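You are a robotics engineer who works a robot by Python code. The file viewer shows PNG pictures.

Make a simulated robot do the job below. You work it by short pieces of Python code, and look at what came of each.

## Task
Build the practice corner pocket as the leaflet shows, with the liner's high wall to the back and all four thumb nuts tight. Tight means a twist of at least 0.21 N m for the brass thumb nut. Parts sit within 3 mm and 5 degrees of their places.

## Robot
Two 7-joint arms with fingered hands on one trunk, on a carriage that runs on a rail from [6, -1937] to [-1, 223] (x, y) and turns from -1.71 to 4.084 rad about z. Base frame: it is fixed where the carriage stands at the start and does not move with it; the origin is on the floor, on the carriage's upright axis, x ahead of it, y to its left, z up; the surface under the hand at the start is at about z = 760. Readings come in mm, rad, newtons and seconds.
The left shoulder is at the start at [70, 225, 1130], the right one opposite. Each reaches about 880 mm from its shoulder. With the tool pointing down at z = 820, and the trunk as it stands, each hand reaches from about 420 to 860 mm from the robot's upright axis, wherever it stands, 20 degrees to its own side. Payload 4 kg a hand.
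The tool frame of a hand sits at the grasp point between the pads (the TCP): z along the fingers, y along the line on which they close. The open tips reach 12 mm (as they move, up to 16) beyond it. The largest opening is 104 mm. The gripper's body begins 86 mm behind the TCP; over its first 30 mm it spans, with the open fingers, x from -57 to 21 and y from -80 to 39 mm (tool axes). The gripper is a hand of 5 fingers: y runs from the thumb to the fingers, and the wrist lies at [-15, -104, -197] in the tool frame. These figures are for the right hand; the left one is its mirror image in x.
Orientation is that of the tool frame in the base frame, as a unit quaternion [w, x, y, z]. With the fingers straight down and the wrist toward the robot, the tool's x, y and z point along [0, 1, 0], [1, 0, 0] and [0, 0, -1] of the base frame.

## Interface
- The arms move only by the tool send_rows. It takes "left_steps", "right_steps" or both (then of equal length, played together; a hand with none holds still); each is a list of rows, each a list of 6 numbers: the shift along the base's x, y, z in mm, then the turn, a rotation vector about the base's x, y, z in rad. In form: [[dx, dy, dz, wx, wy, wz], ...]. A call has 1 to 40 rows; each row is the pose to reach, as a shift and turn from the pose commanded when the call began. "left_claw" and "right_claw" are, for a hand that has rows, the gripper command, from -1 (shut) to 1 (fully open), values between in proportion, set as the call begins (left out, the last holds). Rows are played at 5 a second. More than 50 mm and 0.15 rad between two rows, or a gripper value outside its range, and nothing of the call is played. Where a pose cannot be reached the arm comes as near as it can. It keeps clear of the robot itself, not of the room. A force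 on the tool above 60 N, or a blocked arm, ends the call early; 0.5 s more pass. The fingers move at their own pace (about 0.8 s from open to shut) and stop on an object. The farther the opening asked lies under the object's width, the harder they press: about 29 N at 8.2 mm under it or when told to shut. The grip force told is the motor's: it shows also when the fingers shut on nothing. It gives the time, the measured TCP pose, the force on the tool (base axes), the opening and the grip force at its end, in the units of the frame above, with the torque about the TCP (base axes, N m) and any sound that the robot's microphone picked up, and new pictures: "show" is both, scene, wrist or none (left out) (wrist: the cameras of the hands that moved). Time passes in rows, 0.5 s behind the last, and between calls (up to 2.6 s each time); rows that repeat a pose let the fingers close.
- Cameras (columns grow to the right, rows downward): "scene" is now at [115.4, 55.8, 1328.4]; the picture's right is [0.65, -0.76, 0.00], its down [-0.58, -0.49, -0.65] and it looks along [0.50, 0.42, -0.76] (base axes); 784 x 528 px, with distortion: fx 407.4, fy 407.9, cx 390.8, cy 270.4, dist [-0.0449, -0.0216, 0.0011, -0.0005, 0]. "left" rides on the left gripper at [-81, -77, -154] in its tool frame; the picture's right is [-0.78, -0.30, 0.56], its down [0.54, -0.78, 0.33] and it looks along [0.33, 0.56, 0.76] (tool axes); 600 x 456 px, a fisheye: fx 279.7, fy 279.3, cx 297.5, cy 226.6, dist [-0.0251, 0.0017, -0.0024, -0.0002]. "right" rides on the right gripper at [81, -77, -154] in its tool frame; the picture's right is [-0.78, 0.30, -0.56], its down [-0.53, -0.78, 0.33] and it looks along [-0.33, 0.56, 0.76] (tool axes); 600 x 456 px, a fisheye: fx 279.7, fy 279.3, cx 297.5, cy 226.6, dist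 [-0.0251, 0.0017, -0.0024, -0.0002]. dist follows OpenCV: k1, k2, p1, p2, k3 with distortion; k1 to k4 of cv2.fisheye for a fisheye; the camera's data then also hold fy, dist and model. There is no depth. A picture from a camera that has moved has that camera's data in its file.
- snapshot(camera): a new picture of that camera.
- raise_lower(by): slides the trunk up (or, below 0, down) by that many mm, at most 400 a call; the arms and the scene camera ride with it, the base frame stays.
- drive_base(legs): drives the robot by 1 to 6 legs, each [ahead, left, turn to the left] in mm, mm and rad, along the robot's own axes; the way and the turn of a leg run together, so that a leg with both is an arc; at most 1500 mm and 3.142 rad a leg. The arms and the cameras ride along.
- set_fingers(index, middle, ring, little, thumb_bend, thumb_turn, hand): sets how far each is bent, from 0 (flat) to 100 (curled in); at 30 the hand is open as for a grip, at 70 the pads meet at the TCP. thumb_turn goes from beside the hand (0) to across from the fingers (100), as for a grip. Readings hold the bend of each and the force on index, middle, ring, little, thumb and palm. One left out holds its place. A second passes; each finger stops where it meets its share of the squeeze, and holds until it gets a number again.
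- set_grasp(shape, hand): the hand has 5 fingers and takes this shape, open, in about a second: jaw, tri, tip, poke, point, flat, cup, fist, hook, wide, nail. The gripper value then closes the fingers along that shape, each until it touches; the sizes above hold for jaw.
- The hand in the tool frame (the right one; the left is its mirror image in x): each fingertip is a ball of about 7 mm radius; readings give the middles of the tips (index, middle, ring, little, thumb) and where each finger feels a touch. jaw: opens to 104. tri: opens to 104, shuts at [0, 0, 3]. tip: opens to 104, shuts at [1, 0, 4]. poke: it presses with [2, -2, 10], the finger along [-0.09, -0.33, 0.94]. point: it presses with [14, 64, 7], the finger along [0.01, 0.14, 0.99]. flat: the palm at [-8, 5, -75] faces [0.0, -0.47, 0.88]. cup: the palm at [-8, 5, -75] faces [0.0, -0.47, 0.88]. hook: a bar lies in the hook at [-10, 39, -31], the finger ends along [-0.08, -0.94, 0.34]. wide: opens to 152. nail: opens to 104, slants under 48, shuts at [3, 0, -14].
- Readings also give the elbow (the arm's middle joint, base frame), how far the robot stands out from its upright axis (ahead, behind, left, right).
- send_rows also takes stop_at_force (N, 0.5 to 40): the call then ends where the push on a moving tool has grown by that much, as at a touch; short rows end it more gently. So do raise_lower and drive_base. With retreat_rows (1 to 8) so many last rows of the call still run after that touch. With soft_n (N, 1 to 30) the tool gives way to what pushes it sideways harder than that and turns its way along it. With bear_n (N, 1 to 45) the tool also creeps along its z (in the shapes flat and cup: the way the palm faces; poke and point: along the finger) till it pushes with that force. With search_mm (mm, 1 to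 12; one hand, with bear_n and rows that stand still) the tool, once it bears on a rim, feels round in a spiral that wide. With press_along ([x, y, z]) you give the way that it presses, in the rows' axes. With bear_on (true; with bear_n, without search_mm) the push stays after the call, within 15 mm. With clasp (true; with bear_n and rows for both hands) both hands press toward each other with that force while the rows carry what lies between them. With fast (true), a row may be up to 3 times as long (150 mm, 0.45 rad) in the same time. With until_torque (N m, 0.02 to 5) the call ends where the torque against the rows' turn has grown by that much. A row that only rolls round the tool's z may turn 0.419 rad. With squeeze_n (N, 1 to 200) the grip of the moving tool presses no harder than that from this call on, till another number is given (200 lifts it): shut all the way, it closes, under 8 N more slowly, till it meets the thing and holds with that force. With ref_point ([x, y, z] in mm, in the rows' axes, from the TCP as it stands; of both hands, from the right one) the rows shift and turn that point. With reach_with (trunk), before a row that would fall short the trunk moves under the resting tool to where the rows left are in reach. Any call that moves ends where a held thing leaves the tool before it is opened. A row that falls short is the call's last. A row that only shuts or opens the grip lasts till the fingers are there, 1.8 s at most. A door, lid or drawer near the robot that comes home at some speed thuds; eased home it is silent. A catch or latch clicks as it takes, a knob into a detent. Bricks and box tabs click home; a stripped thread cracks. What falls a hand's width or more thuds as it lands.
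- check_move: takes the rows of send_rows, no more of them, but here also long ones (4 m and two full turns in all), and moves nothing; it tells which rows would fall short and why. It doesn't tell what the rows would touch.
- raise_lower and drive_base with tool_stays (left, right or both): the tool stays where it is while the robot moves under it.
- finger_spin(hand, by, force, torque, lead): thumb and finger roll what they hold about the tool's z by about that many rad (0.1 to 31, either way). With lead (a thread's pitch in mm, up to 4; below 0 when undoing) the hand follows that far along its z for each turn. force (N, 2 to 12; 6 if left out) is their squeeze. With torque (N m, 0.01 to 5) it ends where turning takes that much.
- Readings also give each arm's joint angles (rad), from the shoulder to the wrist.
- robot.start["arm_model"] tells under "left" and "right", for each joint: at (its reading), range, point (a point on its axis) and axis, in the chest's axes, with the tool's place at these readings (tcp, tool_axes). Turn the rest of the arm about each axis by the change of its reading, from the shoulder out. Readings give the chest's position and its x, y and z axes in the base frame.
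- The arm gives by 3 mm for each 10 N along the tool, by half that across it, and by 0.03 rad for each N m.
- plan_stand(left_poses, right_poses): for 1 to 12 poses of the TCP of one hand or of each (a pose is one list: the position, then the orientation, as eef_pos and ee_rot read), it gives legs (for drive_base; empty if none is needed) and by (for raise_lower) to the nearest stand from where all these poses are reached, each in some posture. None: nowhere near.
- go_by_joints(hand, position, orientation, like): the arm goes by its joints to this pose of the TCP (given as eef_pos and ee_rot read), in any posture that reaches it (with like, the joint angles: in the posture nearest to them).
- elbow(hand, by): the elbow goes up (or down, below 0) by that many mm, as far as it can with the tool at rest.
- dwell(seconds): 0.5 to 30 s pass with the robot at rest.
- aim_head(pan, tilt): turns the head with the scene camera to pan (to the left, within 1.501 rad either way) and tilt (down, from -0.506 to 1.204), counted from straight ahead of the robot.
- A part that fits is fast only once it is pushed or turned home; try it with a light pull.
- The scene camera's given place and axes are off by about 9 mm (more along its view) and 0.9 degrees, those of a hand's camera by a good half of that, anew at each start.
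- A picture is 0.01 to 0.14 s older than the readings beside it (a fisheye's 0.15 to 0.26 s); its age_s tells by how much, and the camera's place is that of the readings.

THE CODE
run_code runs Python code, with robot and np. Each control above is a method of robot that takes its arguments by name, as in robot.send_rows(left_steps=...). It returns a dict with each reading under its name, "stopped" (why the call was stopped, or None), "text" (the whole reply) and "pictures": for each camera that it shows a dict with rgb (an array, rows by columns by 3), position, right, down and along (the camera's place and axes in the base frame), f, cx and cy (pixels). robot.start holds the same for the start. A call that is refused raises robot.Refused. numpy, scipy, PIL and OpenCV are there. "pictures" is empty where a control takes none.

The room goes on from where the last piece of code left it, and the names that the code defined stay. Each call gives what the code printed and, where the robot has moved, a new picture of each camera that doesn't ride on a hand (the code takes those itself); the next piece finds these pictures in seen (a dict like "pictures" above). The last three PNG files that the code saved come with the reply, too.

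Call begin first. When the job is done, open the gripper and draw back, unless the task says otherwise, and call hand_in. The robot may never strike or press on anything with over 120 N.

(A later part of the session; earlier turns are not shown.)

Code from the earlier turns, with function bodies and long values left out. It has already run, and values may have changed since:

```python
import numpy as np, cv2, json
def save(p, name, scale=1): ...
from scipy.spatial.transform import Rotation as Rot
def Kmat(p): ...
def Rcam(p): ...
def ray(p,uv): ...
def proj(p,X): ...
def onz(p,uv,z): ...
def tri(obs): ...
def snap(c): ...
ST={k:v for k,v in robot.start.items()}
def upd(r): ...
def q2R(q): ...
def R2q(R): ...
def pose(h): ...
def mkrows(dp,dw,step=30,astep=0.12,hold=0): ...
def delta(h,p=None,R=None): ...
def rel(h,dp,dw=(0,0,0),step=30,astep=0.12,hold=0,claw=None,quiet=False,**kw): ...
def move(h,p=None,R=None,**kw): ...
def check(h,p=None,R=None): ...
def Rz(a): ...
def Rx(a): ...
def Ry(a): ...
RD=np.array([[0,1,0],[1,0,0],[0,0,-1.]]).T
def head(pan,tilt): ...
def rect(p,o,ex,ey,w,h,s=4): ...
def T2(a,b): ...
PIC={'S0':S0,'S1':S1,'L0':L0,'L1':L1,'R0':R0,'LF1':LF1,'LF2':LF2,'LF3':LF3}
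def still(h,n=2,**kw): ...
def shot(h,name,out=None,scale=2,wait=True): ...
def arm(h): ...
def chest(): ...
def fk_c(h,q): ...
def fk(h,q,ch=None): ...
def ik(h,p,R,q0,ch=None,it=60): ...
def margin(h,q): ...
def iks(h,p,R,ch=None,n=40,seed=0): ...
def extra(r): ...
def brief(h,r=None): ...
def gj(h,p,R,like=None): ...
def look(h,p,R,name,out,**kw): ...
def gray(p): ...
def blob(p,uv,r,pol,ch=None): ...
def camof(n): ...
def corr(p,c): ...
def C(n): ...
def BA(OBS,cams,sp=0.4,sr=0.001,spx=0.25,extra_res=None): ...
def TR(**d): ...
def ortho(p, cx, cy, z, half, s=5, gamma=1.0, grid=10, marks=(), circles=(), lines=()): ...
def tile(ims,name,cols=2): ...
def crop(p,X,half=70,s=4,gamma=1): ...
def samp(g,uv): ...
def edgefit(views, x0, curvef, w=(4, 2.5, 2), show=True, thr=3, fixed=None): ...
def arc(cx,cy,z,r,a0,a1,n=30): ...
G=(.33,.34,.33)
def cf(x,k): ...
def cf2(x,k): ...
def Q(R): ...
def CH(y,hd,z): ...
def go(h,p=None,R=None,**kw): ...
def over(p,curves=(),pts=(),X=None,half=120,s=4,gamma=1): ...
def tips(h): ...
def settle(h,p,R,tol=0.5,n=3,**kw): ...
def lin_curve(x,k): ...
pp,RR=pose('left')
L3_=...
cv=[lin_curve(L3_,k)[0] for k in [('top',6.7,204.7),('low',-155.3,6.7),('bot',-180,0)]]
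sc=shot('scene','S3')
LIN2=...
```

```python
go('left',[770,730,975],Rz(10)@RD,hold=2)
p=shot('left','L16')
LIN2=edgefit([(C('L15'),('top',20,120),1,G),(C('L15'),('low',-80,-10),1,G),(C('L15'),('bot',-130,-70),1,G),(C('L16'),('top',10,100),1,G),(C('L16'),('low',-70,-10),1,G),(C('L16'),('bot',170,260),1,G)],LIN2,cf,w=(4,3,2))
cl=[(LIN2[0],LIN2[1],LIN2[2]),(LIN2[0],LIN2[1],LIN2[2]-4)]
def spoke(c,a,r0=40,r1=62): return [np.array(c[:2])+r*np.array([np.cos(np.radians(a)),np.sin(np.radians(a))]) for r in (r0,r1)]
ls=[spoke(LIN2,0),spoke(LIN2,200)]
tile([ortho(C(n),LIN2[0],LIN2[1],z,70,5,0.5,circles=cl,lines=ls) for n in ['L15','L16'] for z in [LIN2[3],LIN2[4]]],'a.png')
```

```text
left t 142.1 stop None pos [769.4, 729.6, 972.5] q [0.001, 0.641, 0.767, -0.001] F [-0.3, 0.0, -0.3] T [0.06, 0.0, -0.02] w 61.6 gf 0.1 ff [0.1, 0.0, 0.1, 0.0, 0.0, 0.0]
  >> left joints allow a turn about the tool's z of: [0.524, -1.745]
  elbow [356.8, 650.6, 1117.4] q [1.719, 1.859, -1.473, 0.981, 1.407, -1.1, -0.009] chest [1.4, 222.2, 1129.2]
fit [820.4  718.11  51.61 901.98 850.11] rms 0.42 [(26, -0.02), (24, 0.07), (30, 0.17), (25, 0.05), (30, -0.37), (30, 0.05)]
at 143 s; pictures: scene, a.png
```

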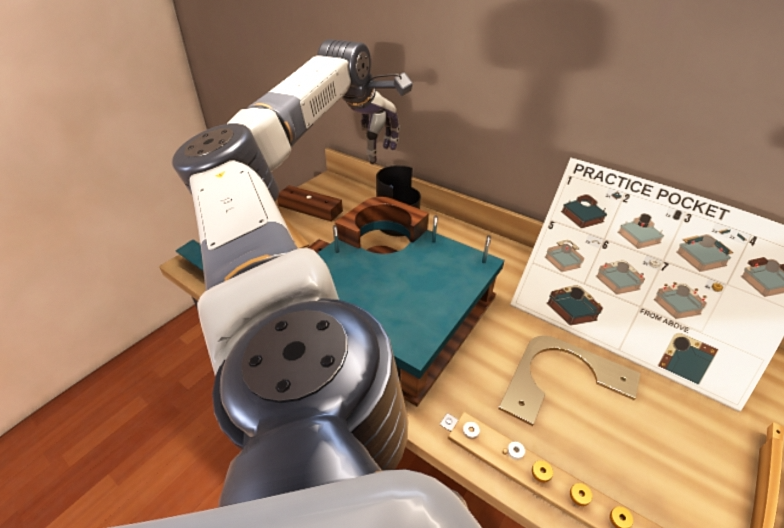

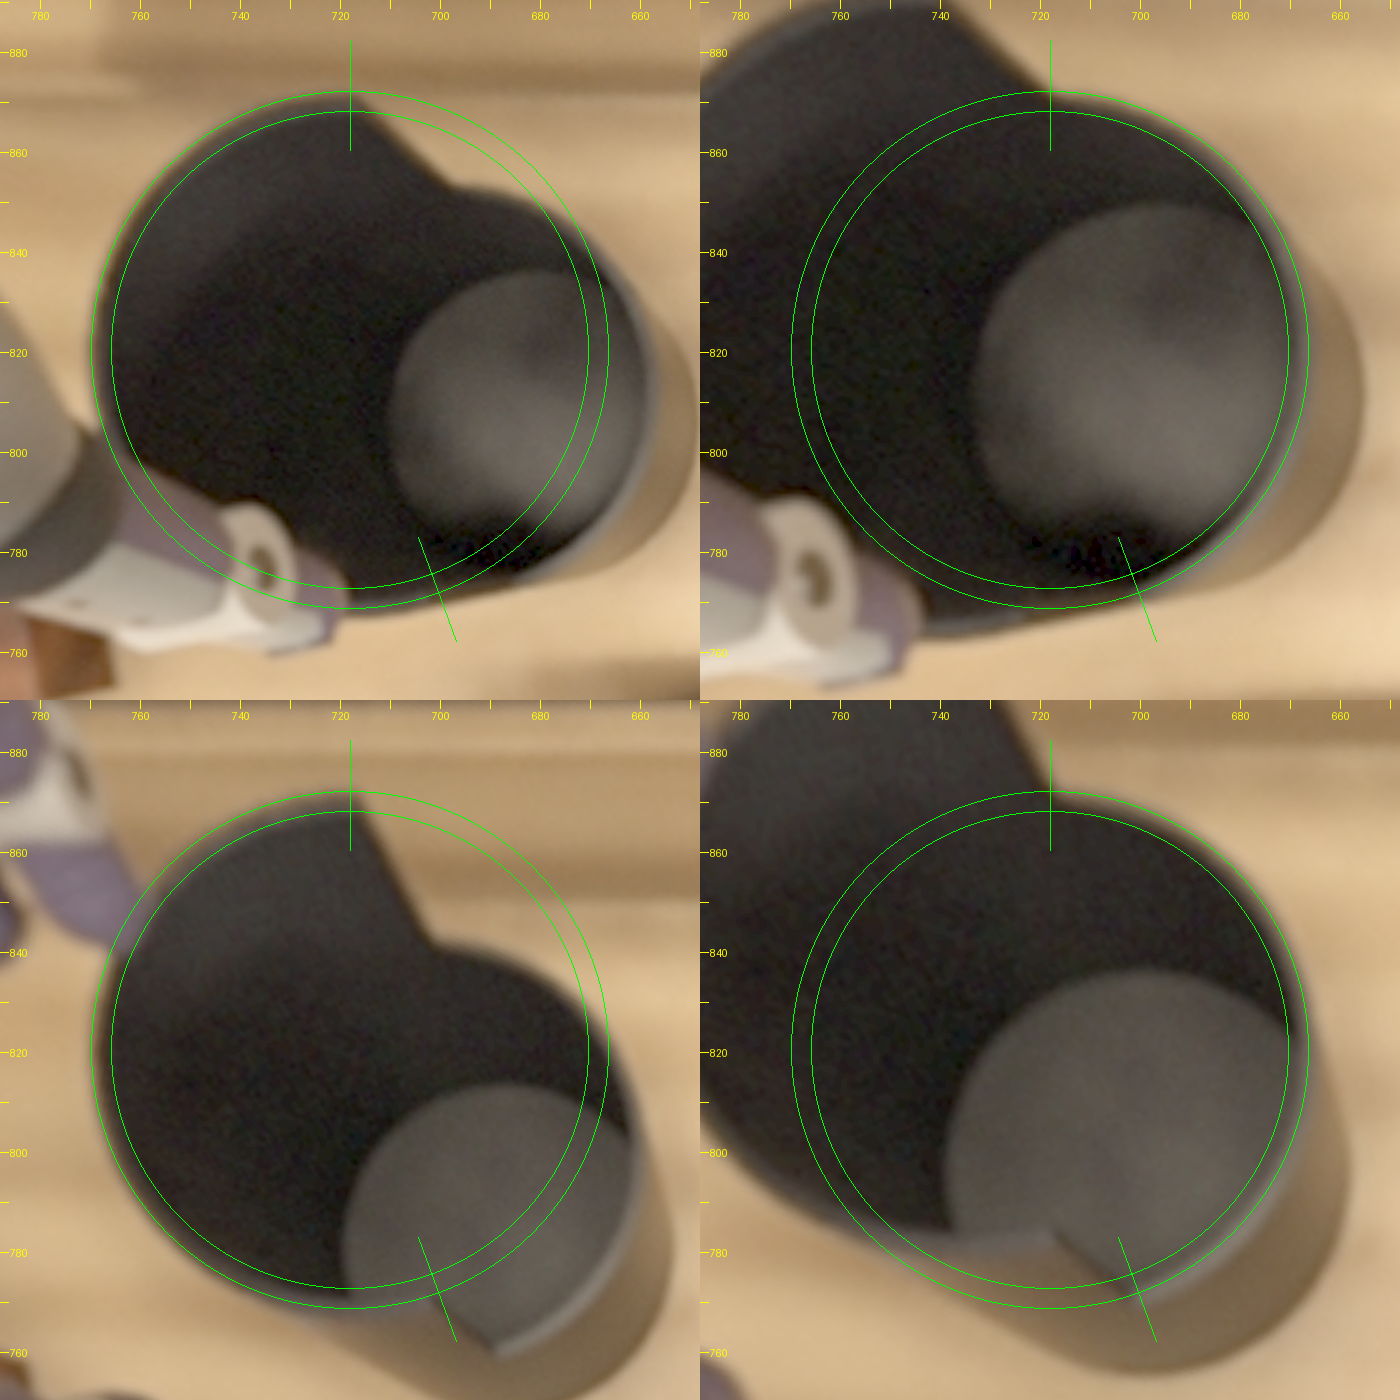

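```python
still('left',3,left_claw=0.05,squeeze_n=14)
RP=Rz(14.5)@RD
go('left',[819.3,725.3,925],RP,hold=2)
settle('left',[819.3,725.3,925],RP,tol=0.8,n=2)
move('left',[819.3,725.3,889.5],RP,step=8,hold=2,stop_at_force=4)
settle('left',[819.3,725.3,889.5],RP,tol=0.9,n=1)
for c in [0.3,0.42,0.52]:
    still('left',3,left_claw=c); brief('left'); print(c,ST['left_fingertips'])
```

```text
left t 144.9 stop None pos [818.2, 727.2, 928.9] q [0.002, 0.613, 0.79, 0.0] F [-0.6, -1.5, -0.3] T [0.02, -0.01, 0.0] w 54.2 gf 0.1 ff [0.0, 0.0, 0.0, 0.0, 0.1, 0.0]
  >> left joints allow a turn about the tool's z of: [0.349, -1.222]
  elbow [410.8, 614.8, 1122.5] q [1.693, 1.674, -1.674, 0.707, 1.555, -0.927, -0.009] chest [-0.0, 222.5, 1129.1]
left t 146.2 stop None pos [819.6, 724.8, 924.7] q [0.001, 0.613, 0.79, 0.0] F [0.1, 0.5, -0.2] T [0.01, 0.04, 0.0] w 54.2 gf 0.1 ff [0.0, 0.1, 0.0, 0.0, 0.0, 0.0]
  >> left joints allow a turn about the tool's z of: [0.349, -1.222]
left t 148.2 stop stopped in row 6 (left hand): the force on the tool changed by as much as was asked; the commanded pose now lies on the row's line, as far along as the tool got pos [819.2, 727.5, 898.4] q [0.001, 0.614, 0.79, 0.002] F [-0.3, -0.1, 0.7] T [0.03, -0.03, 0.01] w 54.2 gf 0.1 ff [0.1, 0.6, 0.1, 0.0, 0.1, 0.0]
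  >> left_touch: [-, [9.2, 48.3, -0.6], -, -, -] | left joints allow a turn about the tool's z of: [0.175, -1.222] | stopped in row 6 (left hand): the force on the tool changed by as much as was asked; the commanded pose now lies on the row's line, as far along as the tool got
left t 149.3 stop None pos [821.5, 724.4, 895.1] q [0.008, 0.611, 0.791, 0.01] F [-0.7, 0.5, 13.2] T [0.29, -0.57, 0.13] w 53.6 gf 0.1 ff [0.0, 12.8, 0.0, 0.0, 1.5, 0.0]
  >> left_touch: [-, [9.9, 49.1, -0.8], -, -, [0.7, -45.6, -6.0]] | left joints allow a turn about the tool's z of: [0.175, -1.222]
left t 152.1 stop None pos [823.6, 724.7, 898.9] q [0.013, 0.611, 0.792, 0.018] F [-1.5, -0.3, 7.6] T [0.08, -0.12, 0.01] w 69.6 gf 0.0 ff [0.8, 11.2, 0.1, 0.0, 9.9, 0.1]
  >> left_touch: [[-9.6, 47.2, 2.2], [10.5, 47.5, 2.5], -, -, [1.0, -50.0, -3.7]] | left joints allow a turn about the tool's z of: [0.0, -1.222]
0.3 [[-8.9, 40.2, 4.6], [9.4, 37.6, 3.6], [24.6, -7.3, -54.5], [36.2, -7.4, -62.0], [-0.4, -40.4, 3.2]]
left t 153.6 stop None pos [823.8, 725.9, 896.8] q [0.013, 0.611, 0.792, 0.018] F [-0.4, -0.4, 0.4] T [0.03, 0.01, 0.02] w 76.0 gf 0.1 ff [0.0, 0.0, 0.0, 0.1, 0.1, 0.0]
  >> left joints allow a turn about the tool's z of: [0.0, -1.047]
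0.42 [[-8.0, 44.0, 4.5], [9.1, 44.1, 3.9], [24.6, -7.3, -54.5], [36.2, -7.4, -62.0], [0.6, -45.2, 3.2]]
left t 154.3 stop None pos [823.8, 725.7, 897.1] q [0.013, 0.611, 0.792, 0.018] F [0.3, -0.7, -0.1] T [0.0, 0.0, -0.02] w 80.5 gf 0.1 ff [0.1, 0.1, 0.0, 0.0, 0.0, 0.0]
  >> left joints allow a turn about the tool's z of: [0.0, -1.047]
0.52 [[-8.6, 46.9, 4.9], [8.7, 46.1, 3.4], [24.6, -7.3, -54.5], [36.2, -7.4, -62.0], [-0.1, -46.8, 3.5]]
at 154 s; pictures: scene
```

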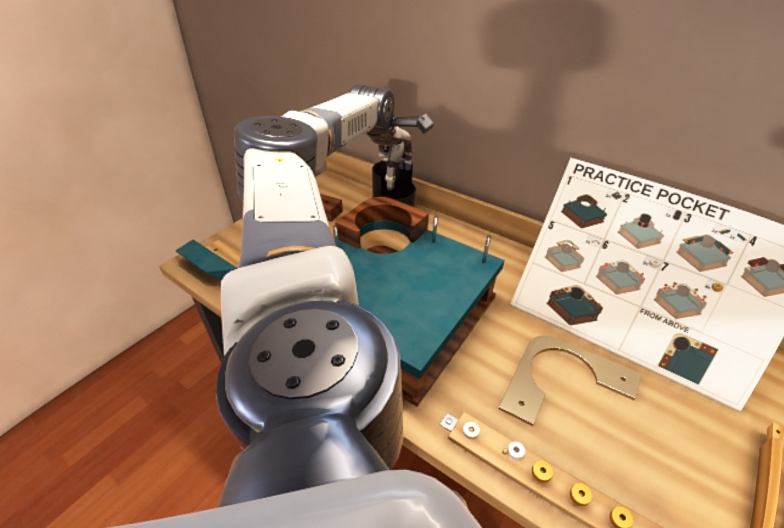

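```python
p=shot('left','L17'); brief('left'); print(tips('left'))
cv=[arc(820.5,720.7,896,54,-1.5,198.5)[0],arc(820.5,720.7,841,54,-161.5,-1.5)[0]]
sc=shot('scene','S3')
tile([over(C('L17'),cv,tips('left'),X=[820,720,895],half=150,s=2.6,gamma=0.6),over(sc,cv,X=[820,720,860],half=65,s=6,gamma=0.7)],'a.png')
```

```text
left t 154.9 stop None pos [823.7, 725.7, 897.0] q [0.013, 0.611, 0.792, 0.018] F [0.4, 0.5, -0.1] T [0.02, -0.02, -0.01] w 80.5 gf 0.0 ff [0.0, 0.0, 0.1, 0.0, 0.0, 0.0]
[[871.411 729.333 894.173]
 [866.183 745.845 895.66 ]
 [808.083 746.956 951.157]
 [804.723 758.056 958.662]
 [778.651 713.783 891.428]]
at 155 s; pictures: scene, a.png
```

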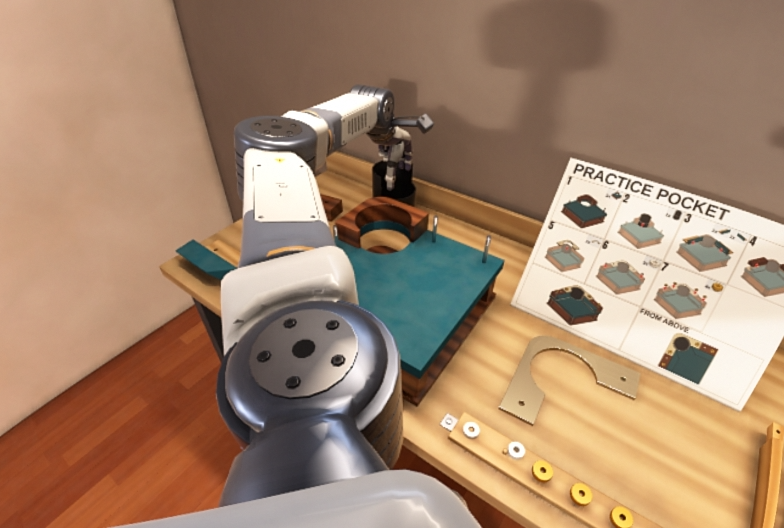

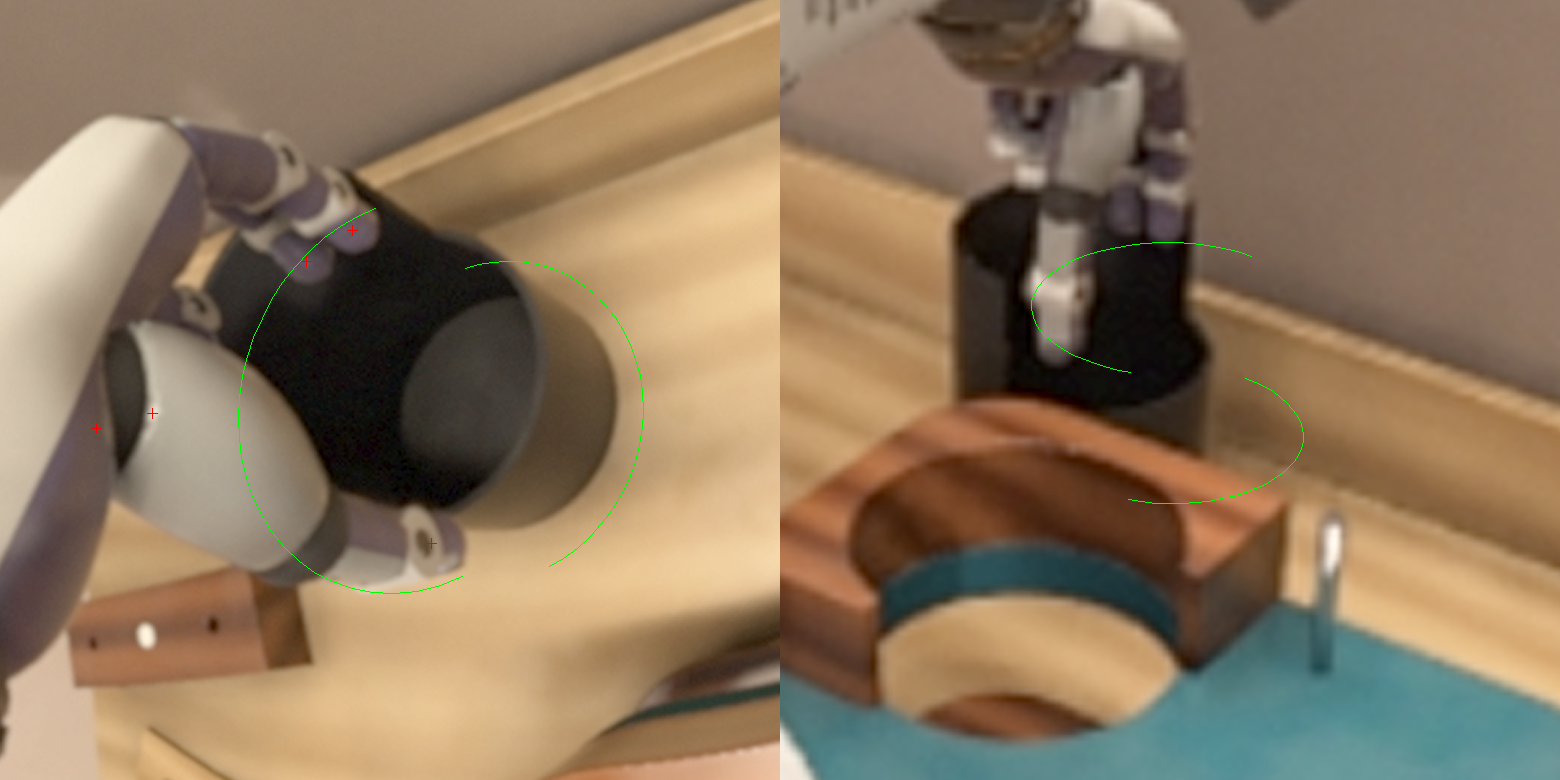

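```python
rel('left',[0,0,60],step=8,hold=1,stop_at_force=3)
go('left',[780,740,985],Rz(10)@RD,hold=2)
upd(robot.set_grasp(shape='tri',hand='left'))
p=shot('left','L18')
tile([ortho(C('L18'),845,735,z,80,4.5,0.5) for z in [896,841,760.5]]+[crop(p,[840,735,860],120,3,0.6)],'a.png')
```

```text
left t 157.8 stop None pos [819.6, 723.8, 949.3] q [0.001, 0.611, 0.792, 0.001] F [-0.2, -0.2, 0.7] T [0.0, -0.03, -0.03] w 80.5 gf 0.1 ff [0.0, 0.0, 0.0, 0.0, 0.0, 0.0]
  >> left joints allow a turn about the tool's z of: [0.349, -1.222]
left t 158.8 stop None pos [779.9, 741.4, 984.2] q [0.0, 0.642, 0.767, -0.001] F [0.3, 0.0, -0.7] T [-0.02, -0.02, -0.01] w 80.6 gf 0.1 ff [0.0, 0.0, 0.1, 0.1, 0.1, 0.1]
  >> left joints allow a turn about the tool's z of: [0.349, -1.571]
  elbow [373.2, 641.1, 1123.6] q [1.696, 1.796, -1.412, 0.852, 1.417, -1.121, -0.089] chest [-0.4, 221.8, 1129.5]
at 161 s; pictures: scene, a.png
```

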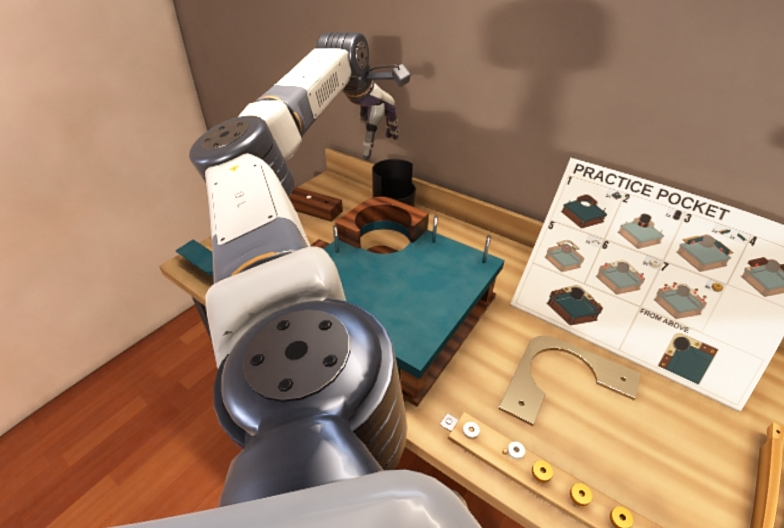

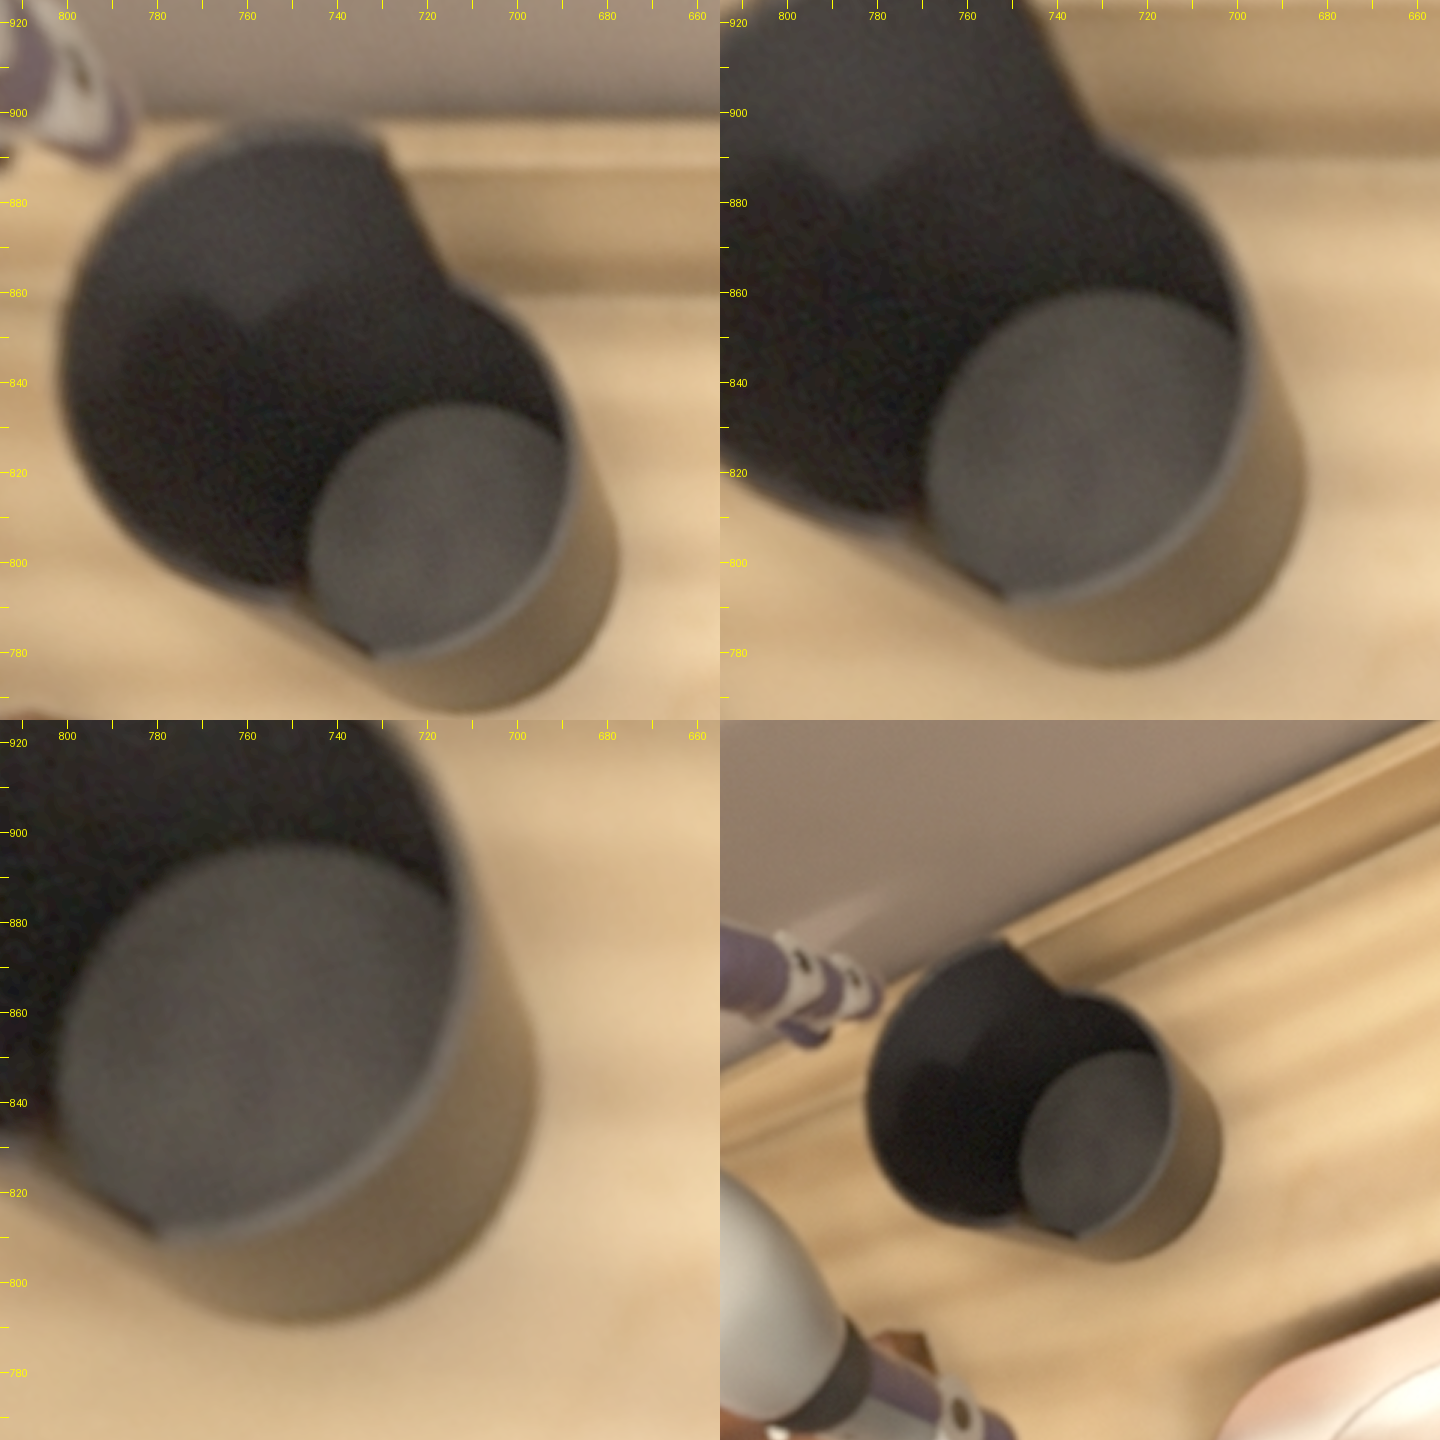

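```python
LIN3=edgefit([(C('L18'),('top',30,130),1,G),(C('L18'),('low',-60,-25),1,G),(C('L18'),('bot',170,270),1,G)],[844.5,749,53.8,897,842],cf,w=(4,3,2),fixed=[0,0,2,1,1])
r=upd(robot.drive_base(legs=[[0,0,0.15]])); print(ST['robot x, y, heading']); brief('left')
phi=159
PP=np.array([LIN3[0]+51.6*np.cos(np.radians(phi)),LIN3[1]+51.6*np.sin(np.radians(phi)),886])
RP=Rz(phi-180)@Ry(-8)@Rx(15)@RD
TP=PP-RP@np.array([0,0,3.5]); print(PP,TP)
still('left',3,left_claw=-0.3,squeeze_n=200)
go('left',TP+[0,0,45],RP,hold=2); settle('left',TP+[0,0,45],RP,tol=0.8,n=2)
check('left',TP,RP)
p=shot('left','L19'); print(tips('left'))
cv=[arc(LIN3[0],LIN3[1],LIN3[3],LIN3[2],-20,180)[0],arc(LIN3[0],LIN3[1],LIN3[4],LIN3[2],-180,-20)[0]]
over(C('L19'),cv,np.r_[tips('left'),[PP]],X=[830,750,895],half=150,s=4,gamma=0.6).save('a.png')
```

```text
fit [843.85 748.89  53.6  896.84 841.56] rms 0.45 [(30, -0.0), (30, -0.03), (30, 0.04)]
[0.5, 223.8, -0.554]
left t 164.2 stop None pos [695.3, 851.3, 983.6] q [0.001, 0.584, 0.812, -0.002] F [-0.2, -0.6, 0.2] T [-0.02, -0.04, 0.0] w 97.6 gf 0.1 ff [0.0, 0.0, 0.0, 0.0, 0.0, 0.1]
[795.676 767.379 886.   ] [794.912 766.702 889.348]
left t 168.7 stop None pos [794.4, 767.4, 935.6] q [-0.019, 0.809, 0.568, 0.148] F [-0.2, 0.2, 0.0] T [0.02, -0.02, -0.01] w 34.1 gf 0.1 ff [0.0, 0.0, 0.0, 0.1, 0.1, 0.0]
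  >> left joints allow a turn about the tool's z of: [0.175, -0.349]
  elbow [360.1, 660.9, 1124.6] q [1.709, 1.627, -1.759, 0.757, 1.998, -0.785, -0.916] chest [-1.2, 222.1, 1129.5]
left t 170.1 stop None pos [793.0, 766.8, 933.1] q [-0.018, 0.81, 0.569, 0.143] F [-0.1, -0.5, -0.3] T [-0.01, -0.03, -0.02] w 34.1 gf 0.0 ff [0.0, 0.1, 0.0, 0.0, 0.1, 0.1]
  >> left joints allow a turn about the tool's z of: [0.175, -2.269]
every row is in reach
left fingertips at the last pose, as now bent (base frame): [[817.0, 751.0, 888.0], [823.0, 767.0, 892.0], [785.0, 781.0, 948.0], [786.0, 790.0, 958.0], [772.0, 776.0, 884.0]]
[[ 813.575  751.153  930.533]
 [ 819.992  766.924  935.101]
 [ 782.512  781.355  990.562]
 [ 784.455  790.578 1000.66 ]
 [ 769.474  776.451  926.51 ]]
at 171 s; pictures: scene, a.png
```

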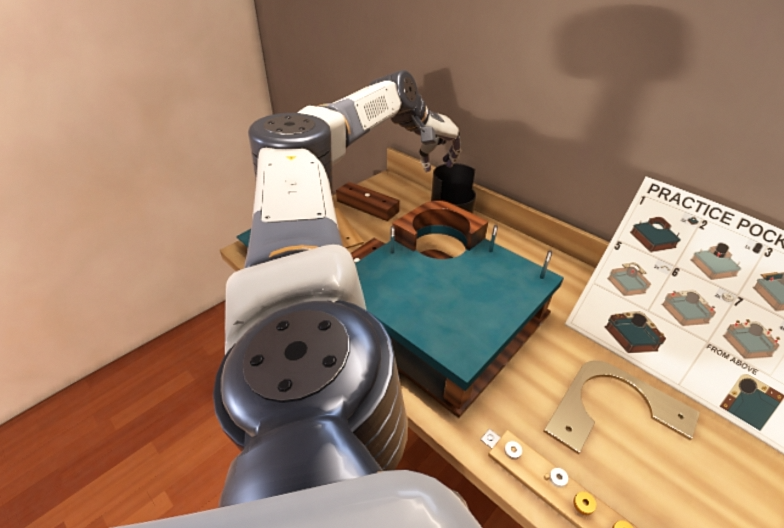

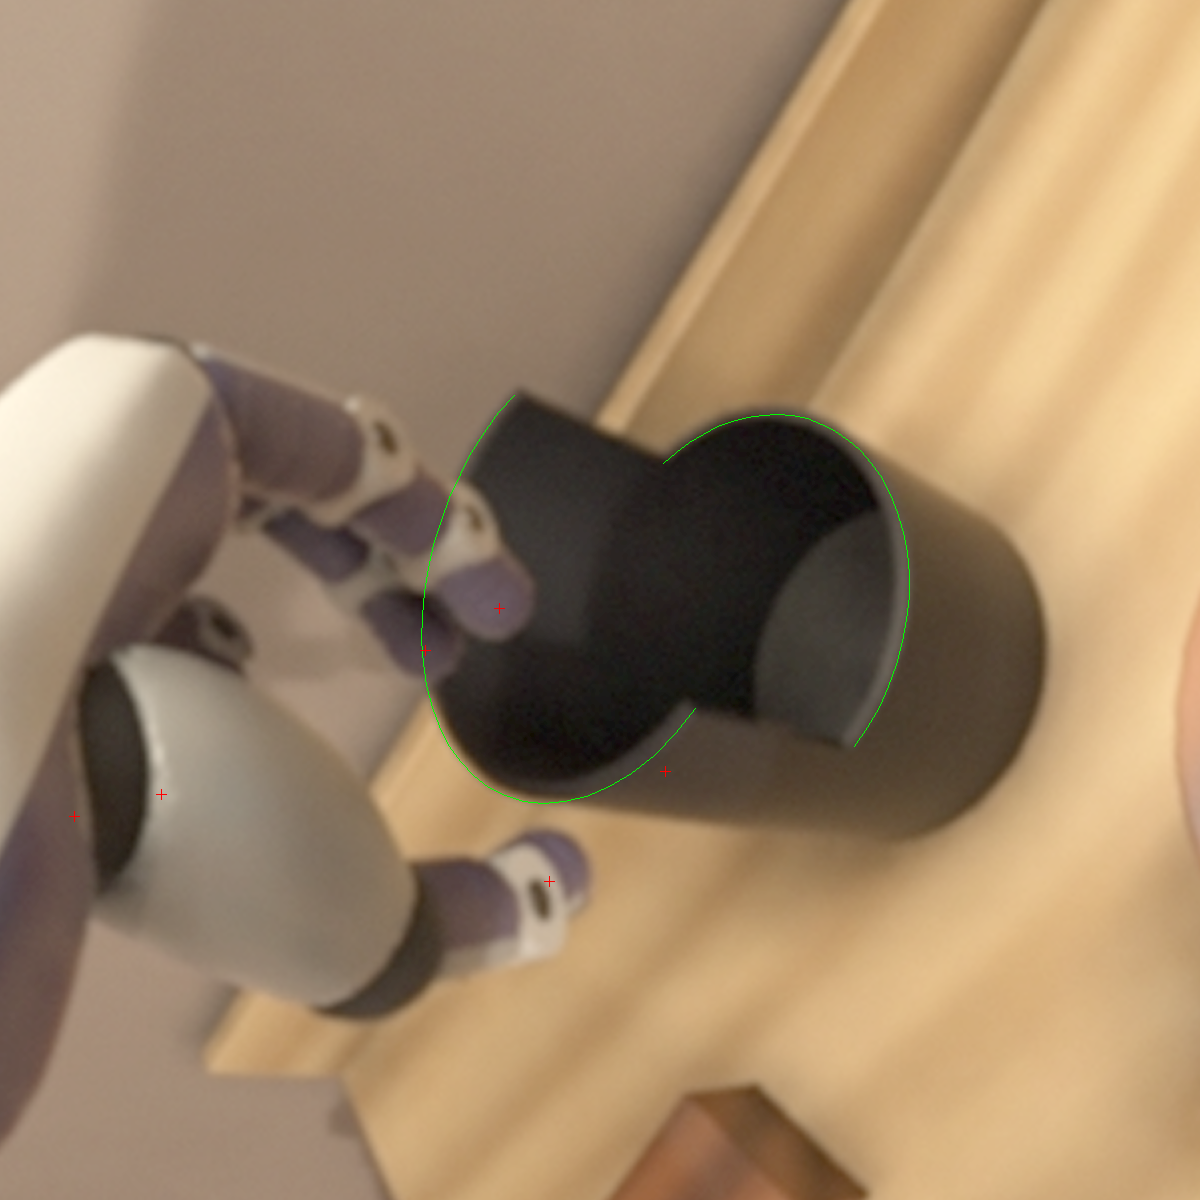

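```python
r=move('left',TP+[0.5,0.5,-1.5],RP,step=8,hold=3,stop_at_force=4)
print(tips('left'))
if not r['stopped']:
    still('left',6,left_claw=-1); brief('left'); print(ST['left_fingertips'])
p=shot('left','L20'); brief('left')
over(C('L20'),cv,np.r_[tips('left'),[PP]],X=[830,750,895],half=150,s=4,gamma=0.6).save('a.png')
```

```text
left t 173.3 stop None pos [794.9, 767.4, 888.3] q [-0.018, 0.809, 0.569, 0.148] F [-0.4, -0.2, 0.1] T [0.02, 0.0, 0.01] w 34.1 gf 0.1 ff [0.0, 0.0, 0.0, 0.1, 0.0, 0.0]
  >> left joints allow a turn about the tool's z of: [0.175, -0.175]
[[815.411 751.887 885.816]
 [821.775 767.637 890.528]
 [783.816 781.715 945.754]
 [785.666 790.882 955.92 ]
 [771.32  777.166 881.568]]
left t 175.9 stop None pos [795.0, 767.6, 888.2] q [-0.018, 0.809, 0.569, 0.147] F [-0.1, 0.1, -0.3] T [-0.01, -0.02, 0.08] w 0.1 gf 29.3 ff [15.3, 11.1, 0.0, 0.1, 27.8, 0.1]
  >> left_touch: [[-8.0, 0.8, 4.3], [8.5, 1.1, 3.9], -, -, [-0.2, -4.5, 3.8]] | left joints allow a turn about the tool's z of: [0.175, -0.175]
[[-8.3, 4.9, 4.3], [6.6, 5.8, 3.2], [25.6, -7.3, -64.3], [35.4, -6.0, -68.8], [-0.4, -7.3, 2.2]]
left t 176.5 stop None pos [795.0, 767.7, 888.1] q [-0.018, 0.809, 0.569, 0.147] F [-0.5, 0.5, -0.1] T [-0.02, 0.03, 0.02] w 0.1 gf 29.5 ff [15.7, 11.6, 0.0, 0.1, 28.1, 0.1]
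  >> left_touch: [[-7.7, 1.1, 3.3], [7.6, 2.1, 3.6], -, -, [-0.1, -3.7, 3.3]]
at 177 s; pictures: scene, a.png
```

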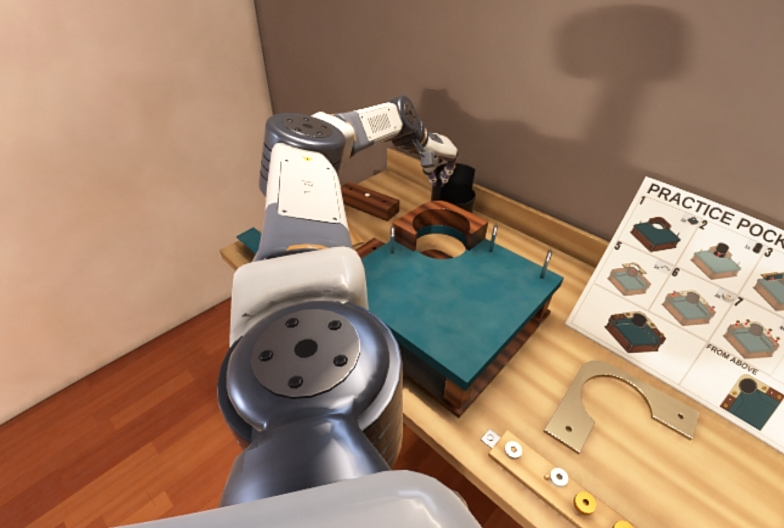

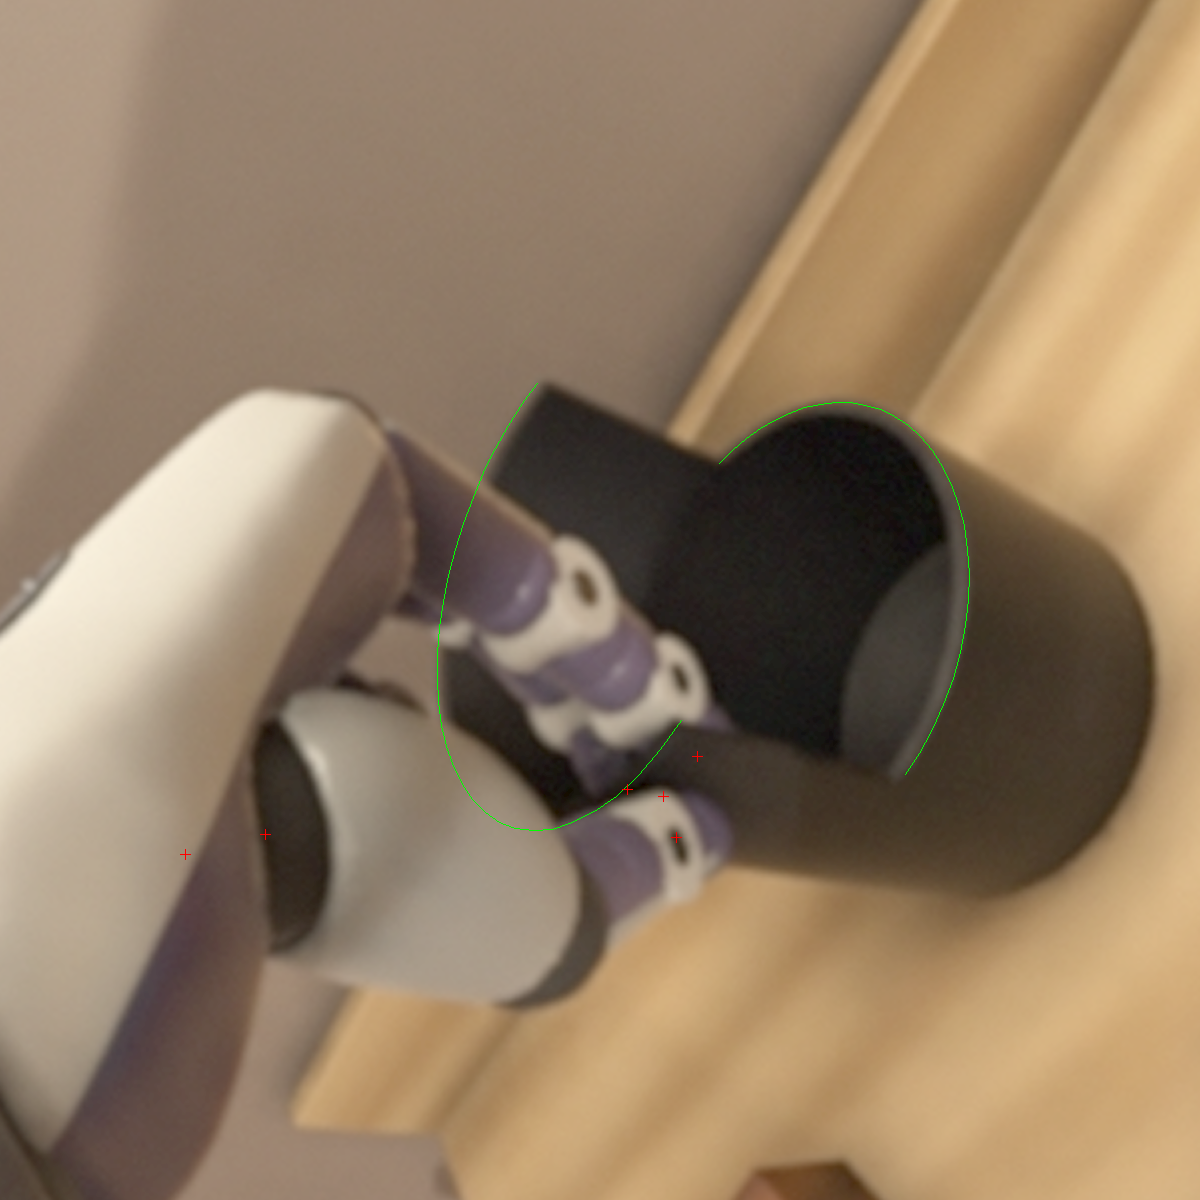

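```python
rel('left',[0,0,25],step=5,hold=3)
p=shot('left','L21'); brief('left'); print(ST['left_mean force'])
def lin_curve(x,k):
    # x: pinch-frame centre of the top circle, tilt about x, y; heights below the top
    R=Rot.from_rotvec([np.radians(x[3]),np.radians(x[4]),0]).as_matrix()
    if k[0]=='edge':
        a=np.radians(x[5]+k[1]); u=np.array([np.cos(a),np.sin(a),0]); zz=np.linspace(-8,-48,20)
        P=k[2]*u+zz[:,None]*np.array([0,0,1.]); N=np.tile(np.sign(k[1])*np.array([-u[1],u[0],0]),(20,1))
    else:
        P,N=arc(0,0,{'top':0,'low':-55.3,'bot':-136.3}[k[0]],53.6,x[5]+k[1],x[5]+k[2])
    return P@R.T+x[:3],N@R.T
def linfit(n,x0,show=True):
    return edgefit([(C(n),('top',-95,-72),1,G),(C(n),('low',-150,-105),1,G),(C(n),('bot',70,170),1,G),(C(n),('edge',-100,53.6),1,G)],x0,lin_curve,w=(7,4,2),fixed=[.05,.05,.05,0,0,0],show=show)
def linshow(n,x,name='a.png'):
    cv=[lin_curve(x,k)[0] for k in [('top',-100,100),('low',-260,-100),('bot',60,180),('edge',-100,53.6),('edge',100,53.6)]]
    over(C(n),cv,X=x[:3]-[0,0,40],half=150,s=4,gamma=0.6).save(name)
X20=linfit('L20',[843.9,748.9,896.8,0,0,80])
dz=PIC['L21']['tcp'][0]-PIC['L20']['tcp'][0]
X21=linfit('L21',X20+np.r_[dz,0,0,0]); linshow('L21',X21)
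```

```text
left t 178.2 stop None pos [796.1, 767.0, 914.8] q [-0.019, 0.809, 0.569, 0.146] F [0.2, -0.2, -1.6] T [-0.02, 0.09, 0.04] w 0.1 gf 29.0 ff [14.1, 13.8, 0.0, 0.0, 27.0, 0.0]
  >> left_touch: [[-9.0, 0.0, 3.3], [9.7, 3.8, 3.4], -, -, [-0.5, -4.6, 3.2]] | left joints allow a turn about the tool's z of: [0.175, -0.175]
left t 178.8 stop None pos [796.1, 767.0, 914.8] q [-0.019, 0.809, 0.569, 0.146] F [0.3, -0.4, -2.2] T [0.01, 0.06, -0.01] w 0.1 gf 28.8 ff [15.2, 14.6, 0.0, 0.0, 27.5, 0.1]
  >> left_touch: [[-9.5, 0.7, 3.2], [11.4, 2.8, 3.1], -, -, [0.7, -4.8, 2.9]]
[-0.17, -0.04, -1.51]
fit [854.8  750.05 896.05  -0.34   5.58  79.69] rms 0.48 [(30, 0.24), (30, -0.32), (30, -0.08), (20, 0.02)]
fit [838.31 755.43 974.46  -3.73  40.2   63.62] rms 0.5 [(0, None), (14, -0.0), (7, 0.11), (14, 0.03)]
at 179 s; pictures: scene, a.png
```

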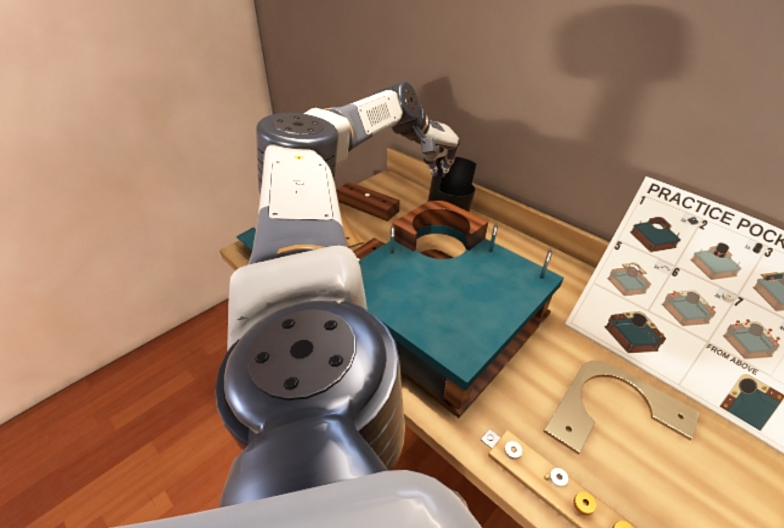

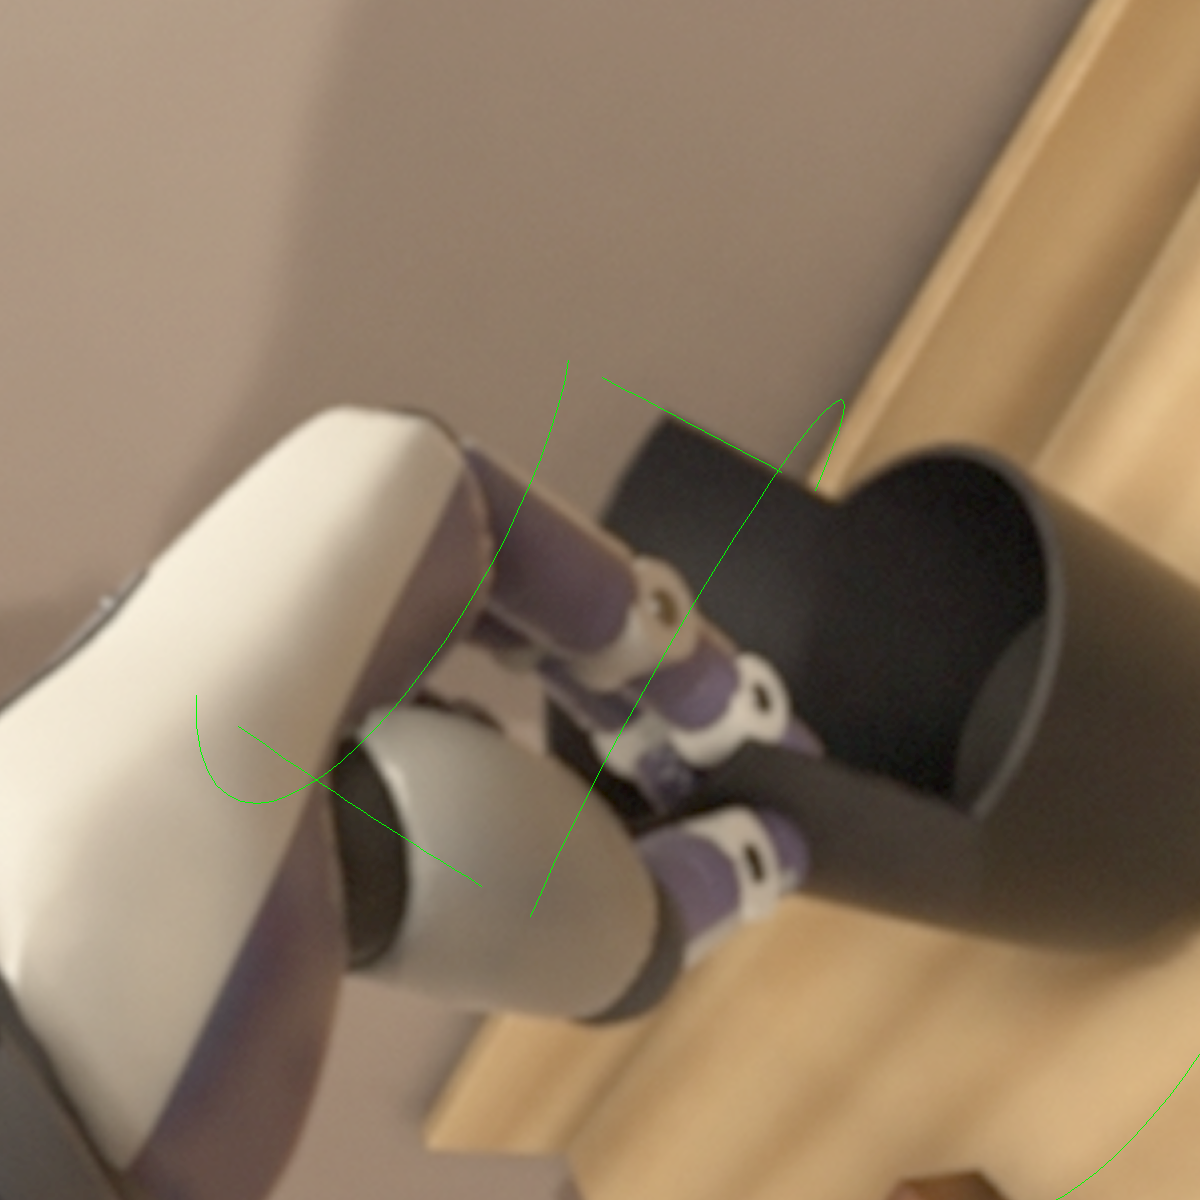

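```python
p20,R20=PIC['L20']['tcp']; pin20=p20+R20@np.array([0,-1,3.5])
off=np.array([843.9,748.9,896.8])-pin20; print(off)
def lin_pose(x,pin):
    R=Rot.from_rotvec(np.radians([x[3],x[4],0])).as_matrix()@Rz(x[5]-80)
    return pin+x[:3]+R@off,R
def mk_lin(pin):
    def f(x,k):
        c,R=lin_pose(x,pin)
        if k[0]=='edge':
            a=np.radians(80+k[1]); u=np.array([np.cos(a),np.sin(a),0]); zz=np.linspace(-8,-48,20)
            P=k[2]*u+zz[:,None]*np.array([0,0,1.]); N=np.tile(np.sign(k[1])*np.array([-u[1],u[0],0]),(20,1))
        elif k[0]=='sil':
            v=R.T@(k[2]-c); d=np.hypot(v[0],v[1]); a=np.arctan2(v[1],v[0])+k[1]*np.arccos(53.6/d); u=np.array([np.cos(a),np.sin(a),0]); zz=np.linspace(-70,-128,20)
            P=53.6*u+zz[:,None]*np.array([0,0,1.]); N=np.tile(u,(20,1))
        else:
            P,N=arc(0,0,{'top':0,'low':-55.3,'bot':-136.3}[k[0]],53.6,80+k[1],80+k[2])
        return P@R.T+c,N@R.T
    return f
def linfit(n,x0,w=(7,4,2)):
    p,R=PIC[n]['tcp']; pin=p+R@np.array([0,-1,3.5]); f=mk_lin(pin); cp=C(n)['position']
    ks=[(('top',-95,-72),1),(('low',-150,-105),1),(('bot',95,185),1),(('edge',-100,53.6),1),(('sil',1,cp),1),(('sil',-1,cp),1)]
    x=edgefit([(C(n),k,pol,G) for k,pol in ks],x0,f,w=w,fixed=[1.5,1.5,1.5,0,0,0])
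    cv=[f(x,k)[0] for k in [('top',-100,100),('low',-260,-100),('bot',60,200),('edge',-100,53.6),('edge',100,53.6),('sil',1,cp),('sil',-1,cp)]]
    c,Rl=lin_pose(x,pin)
    print('top',c,'bottom',c+Rl@[0,0,-136.3])
    return x,over(C(n),cv,X=c-[0,0,50],half=140,s=2.8,gamma=0.6),c,Rl
x20,i1,_,_=linfit('L20',[0,0,0,0,0,80])
x21,i2,_,_=linfit('L21',[0,0,0,2,6,80],w=(12,7,4,2))
tile([i1,i2],'a.png')
```

```text
[ 49.065 -19.839  12.185]
fit [ 0.15 -0.11 -0.97  0.83 -0.42 79.37] rms 0.57 [(30, 0.45), (30, -1.04), (30, 0.13), (20, 0.03), (20, 0.05), (20, -0.34)]
top [843.74  748.075 895.894] bottom [844.739 750.044 759.612]
fit [ 0.09  0.13  0.29  2.61  5.91 79.46] rms 0.69 [(30, 0.37), (29, -1.26), (22, 0.14), (20, -0.03), (20, 0.08), (20, -0.6)]
top [845.835 747.453 917.757] bottom [831.796 753.64  782.323]
at 179 s; pictures: a.png
```

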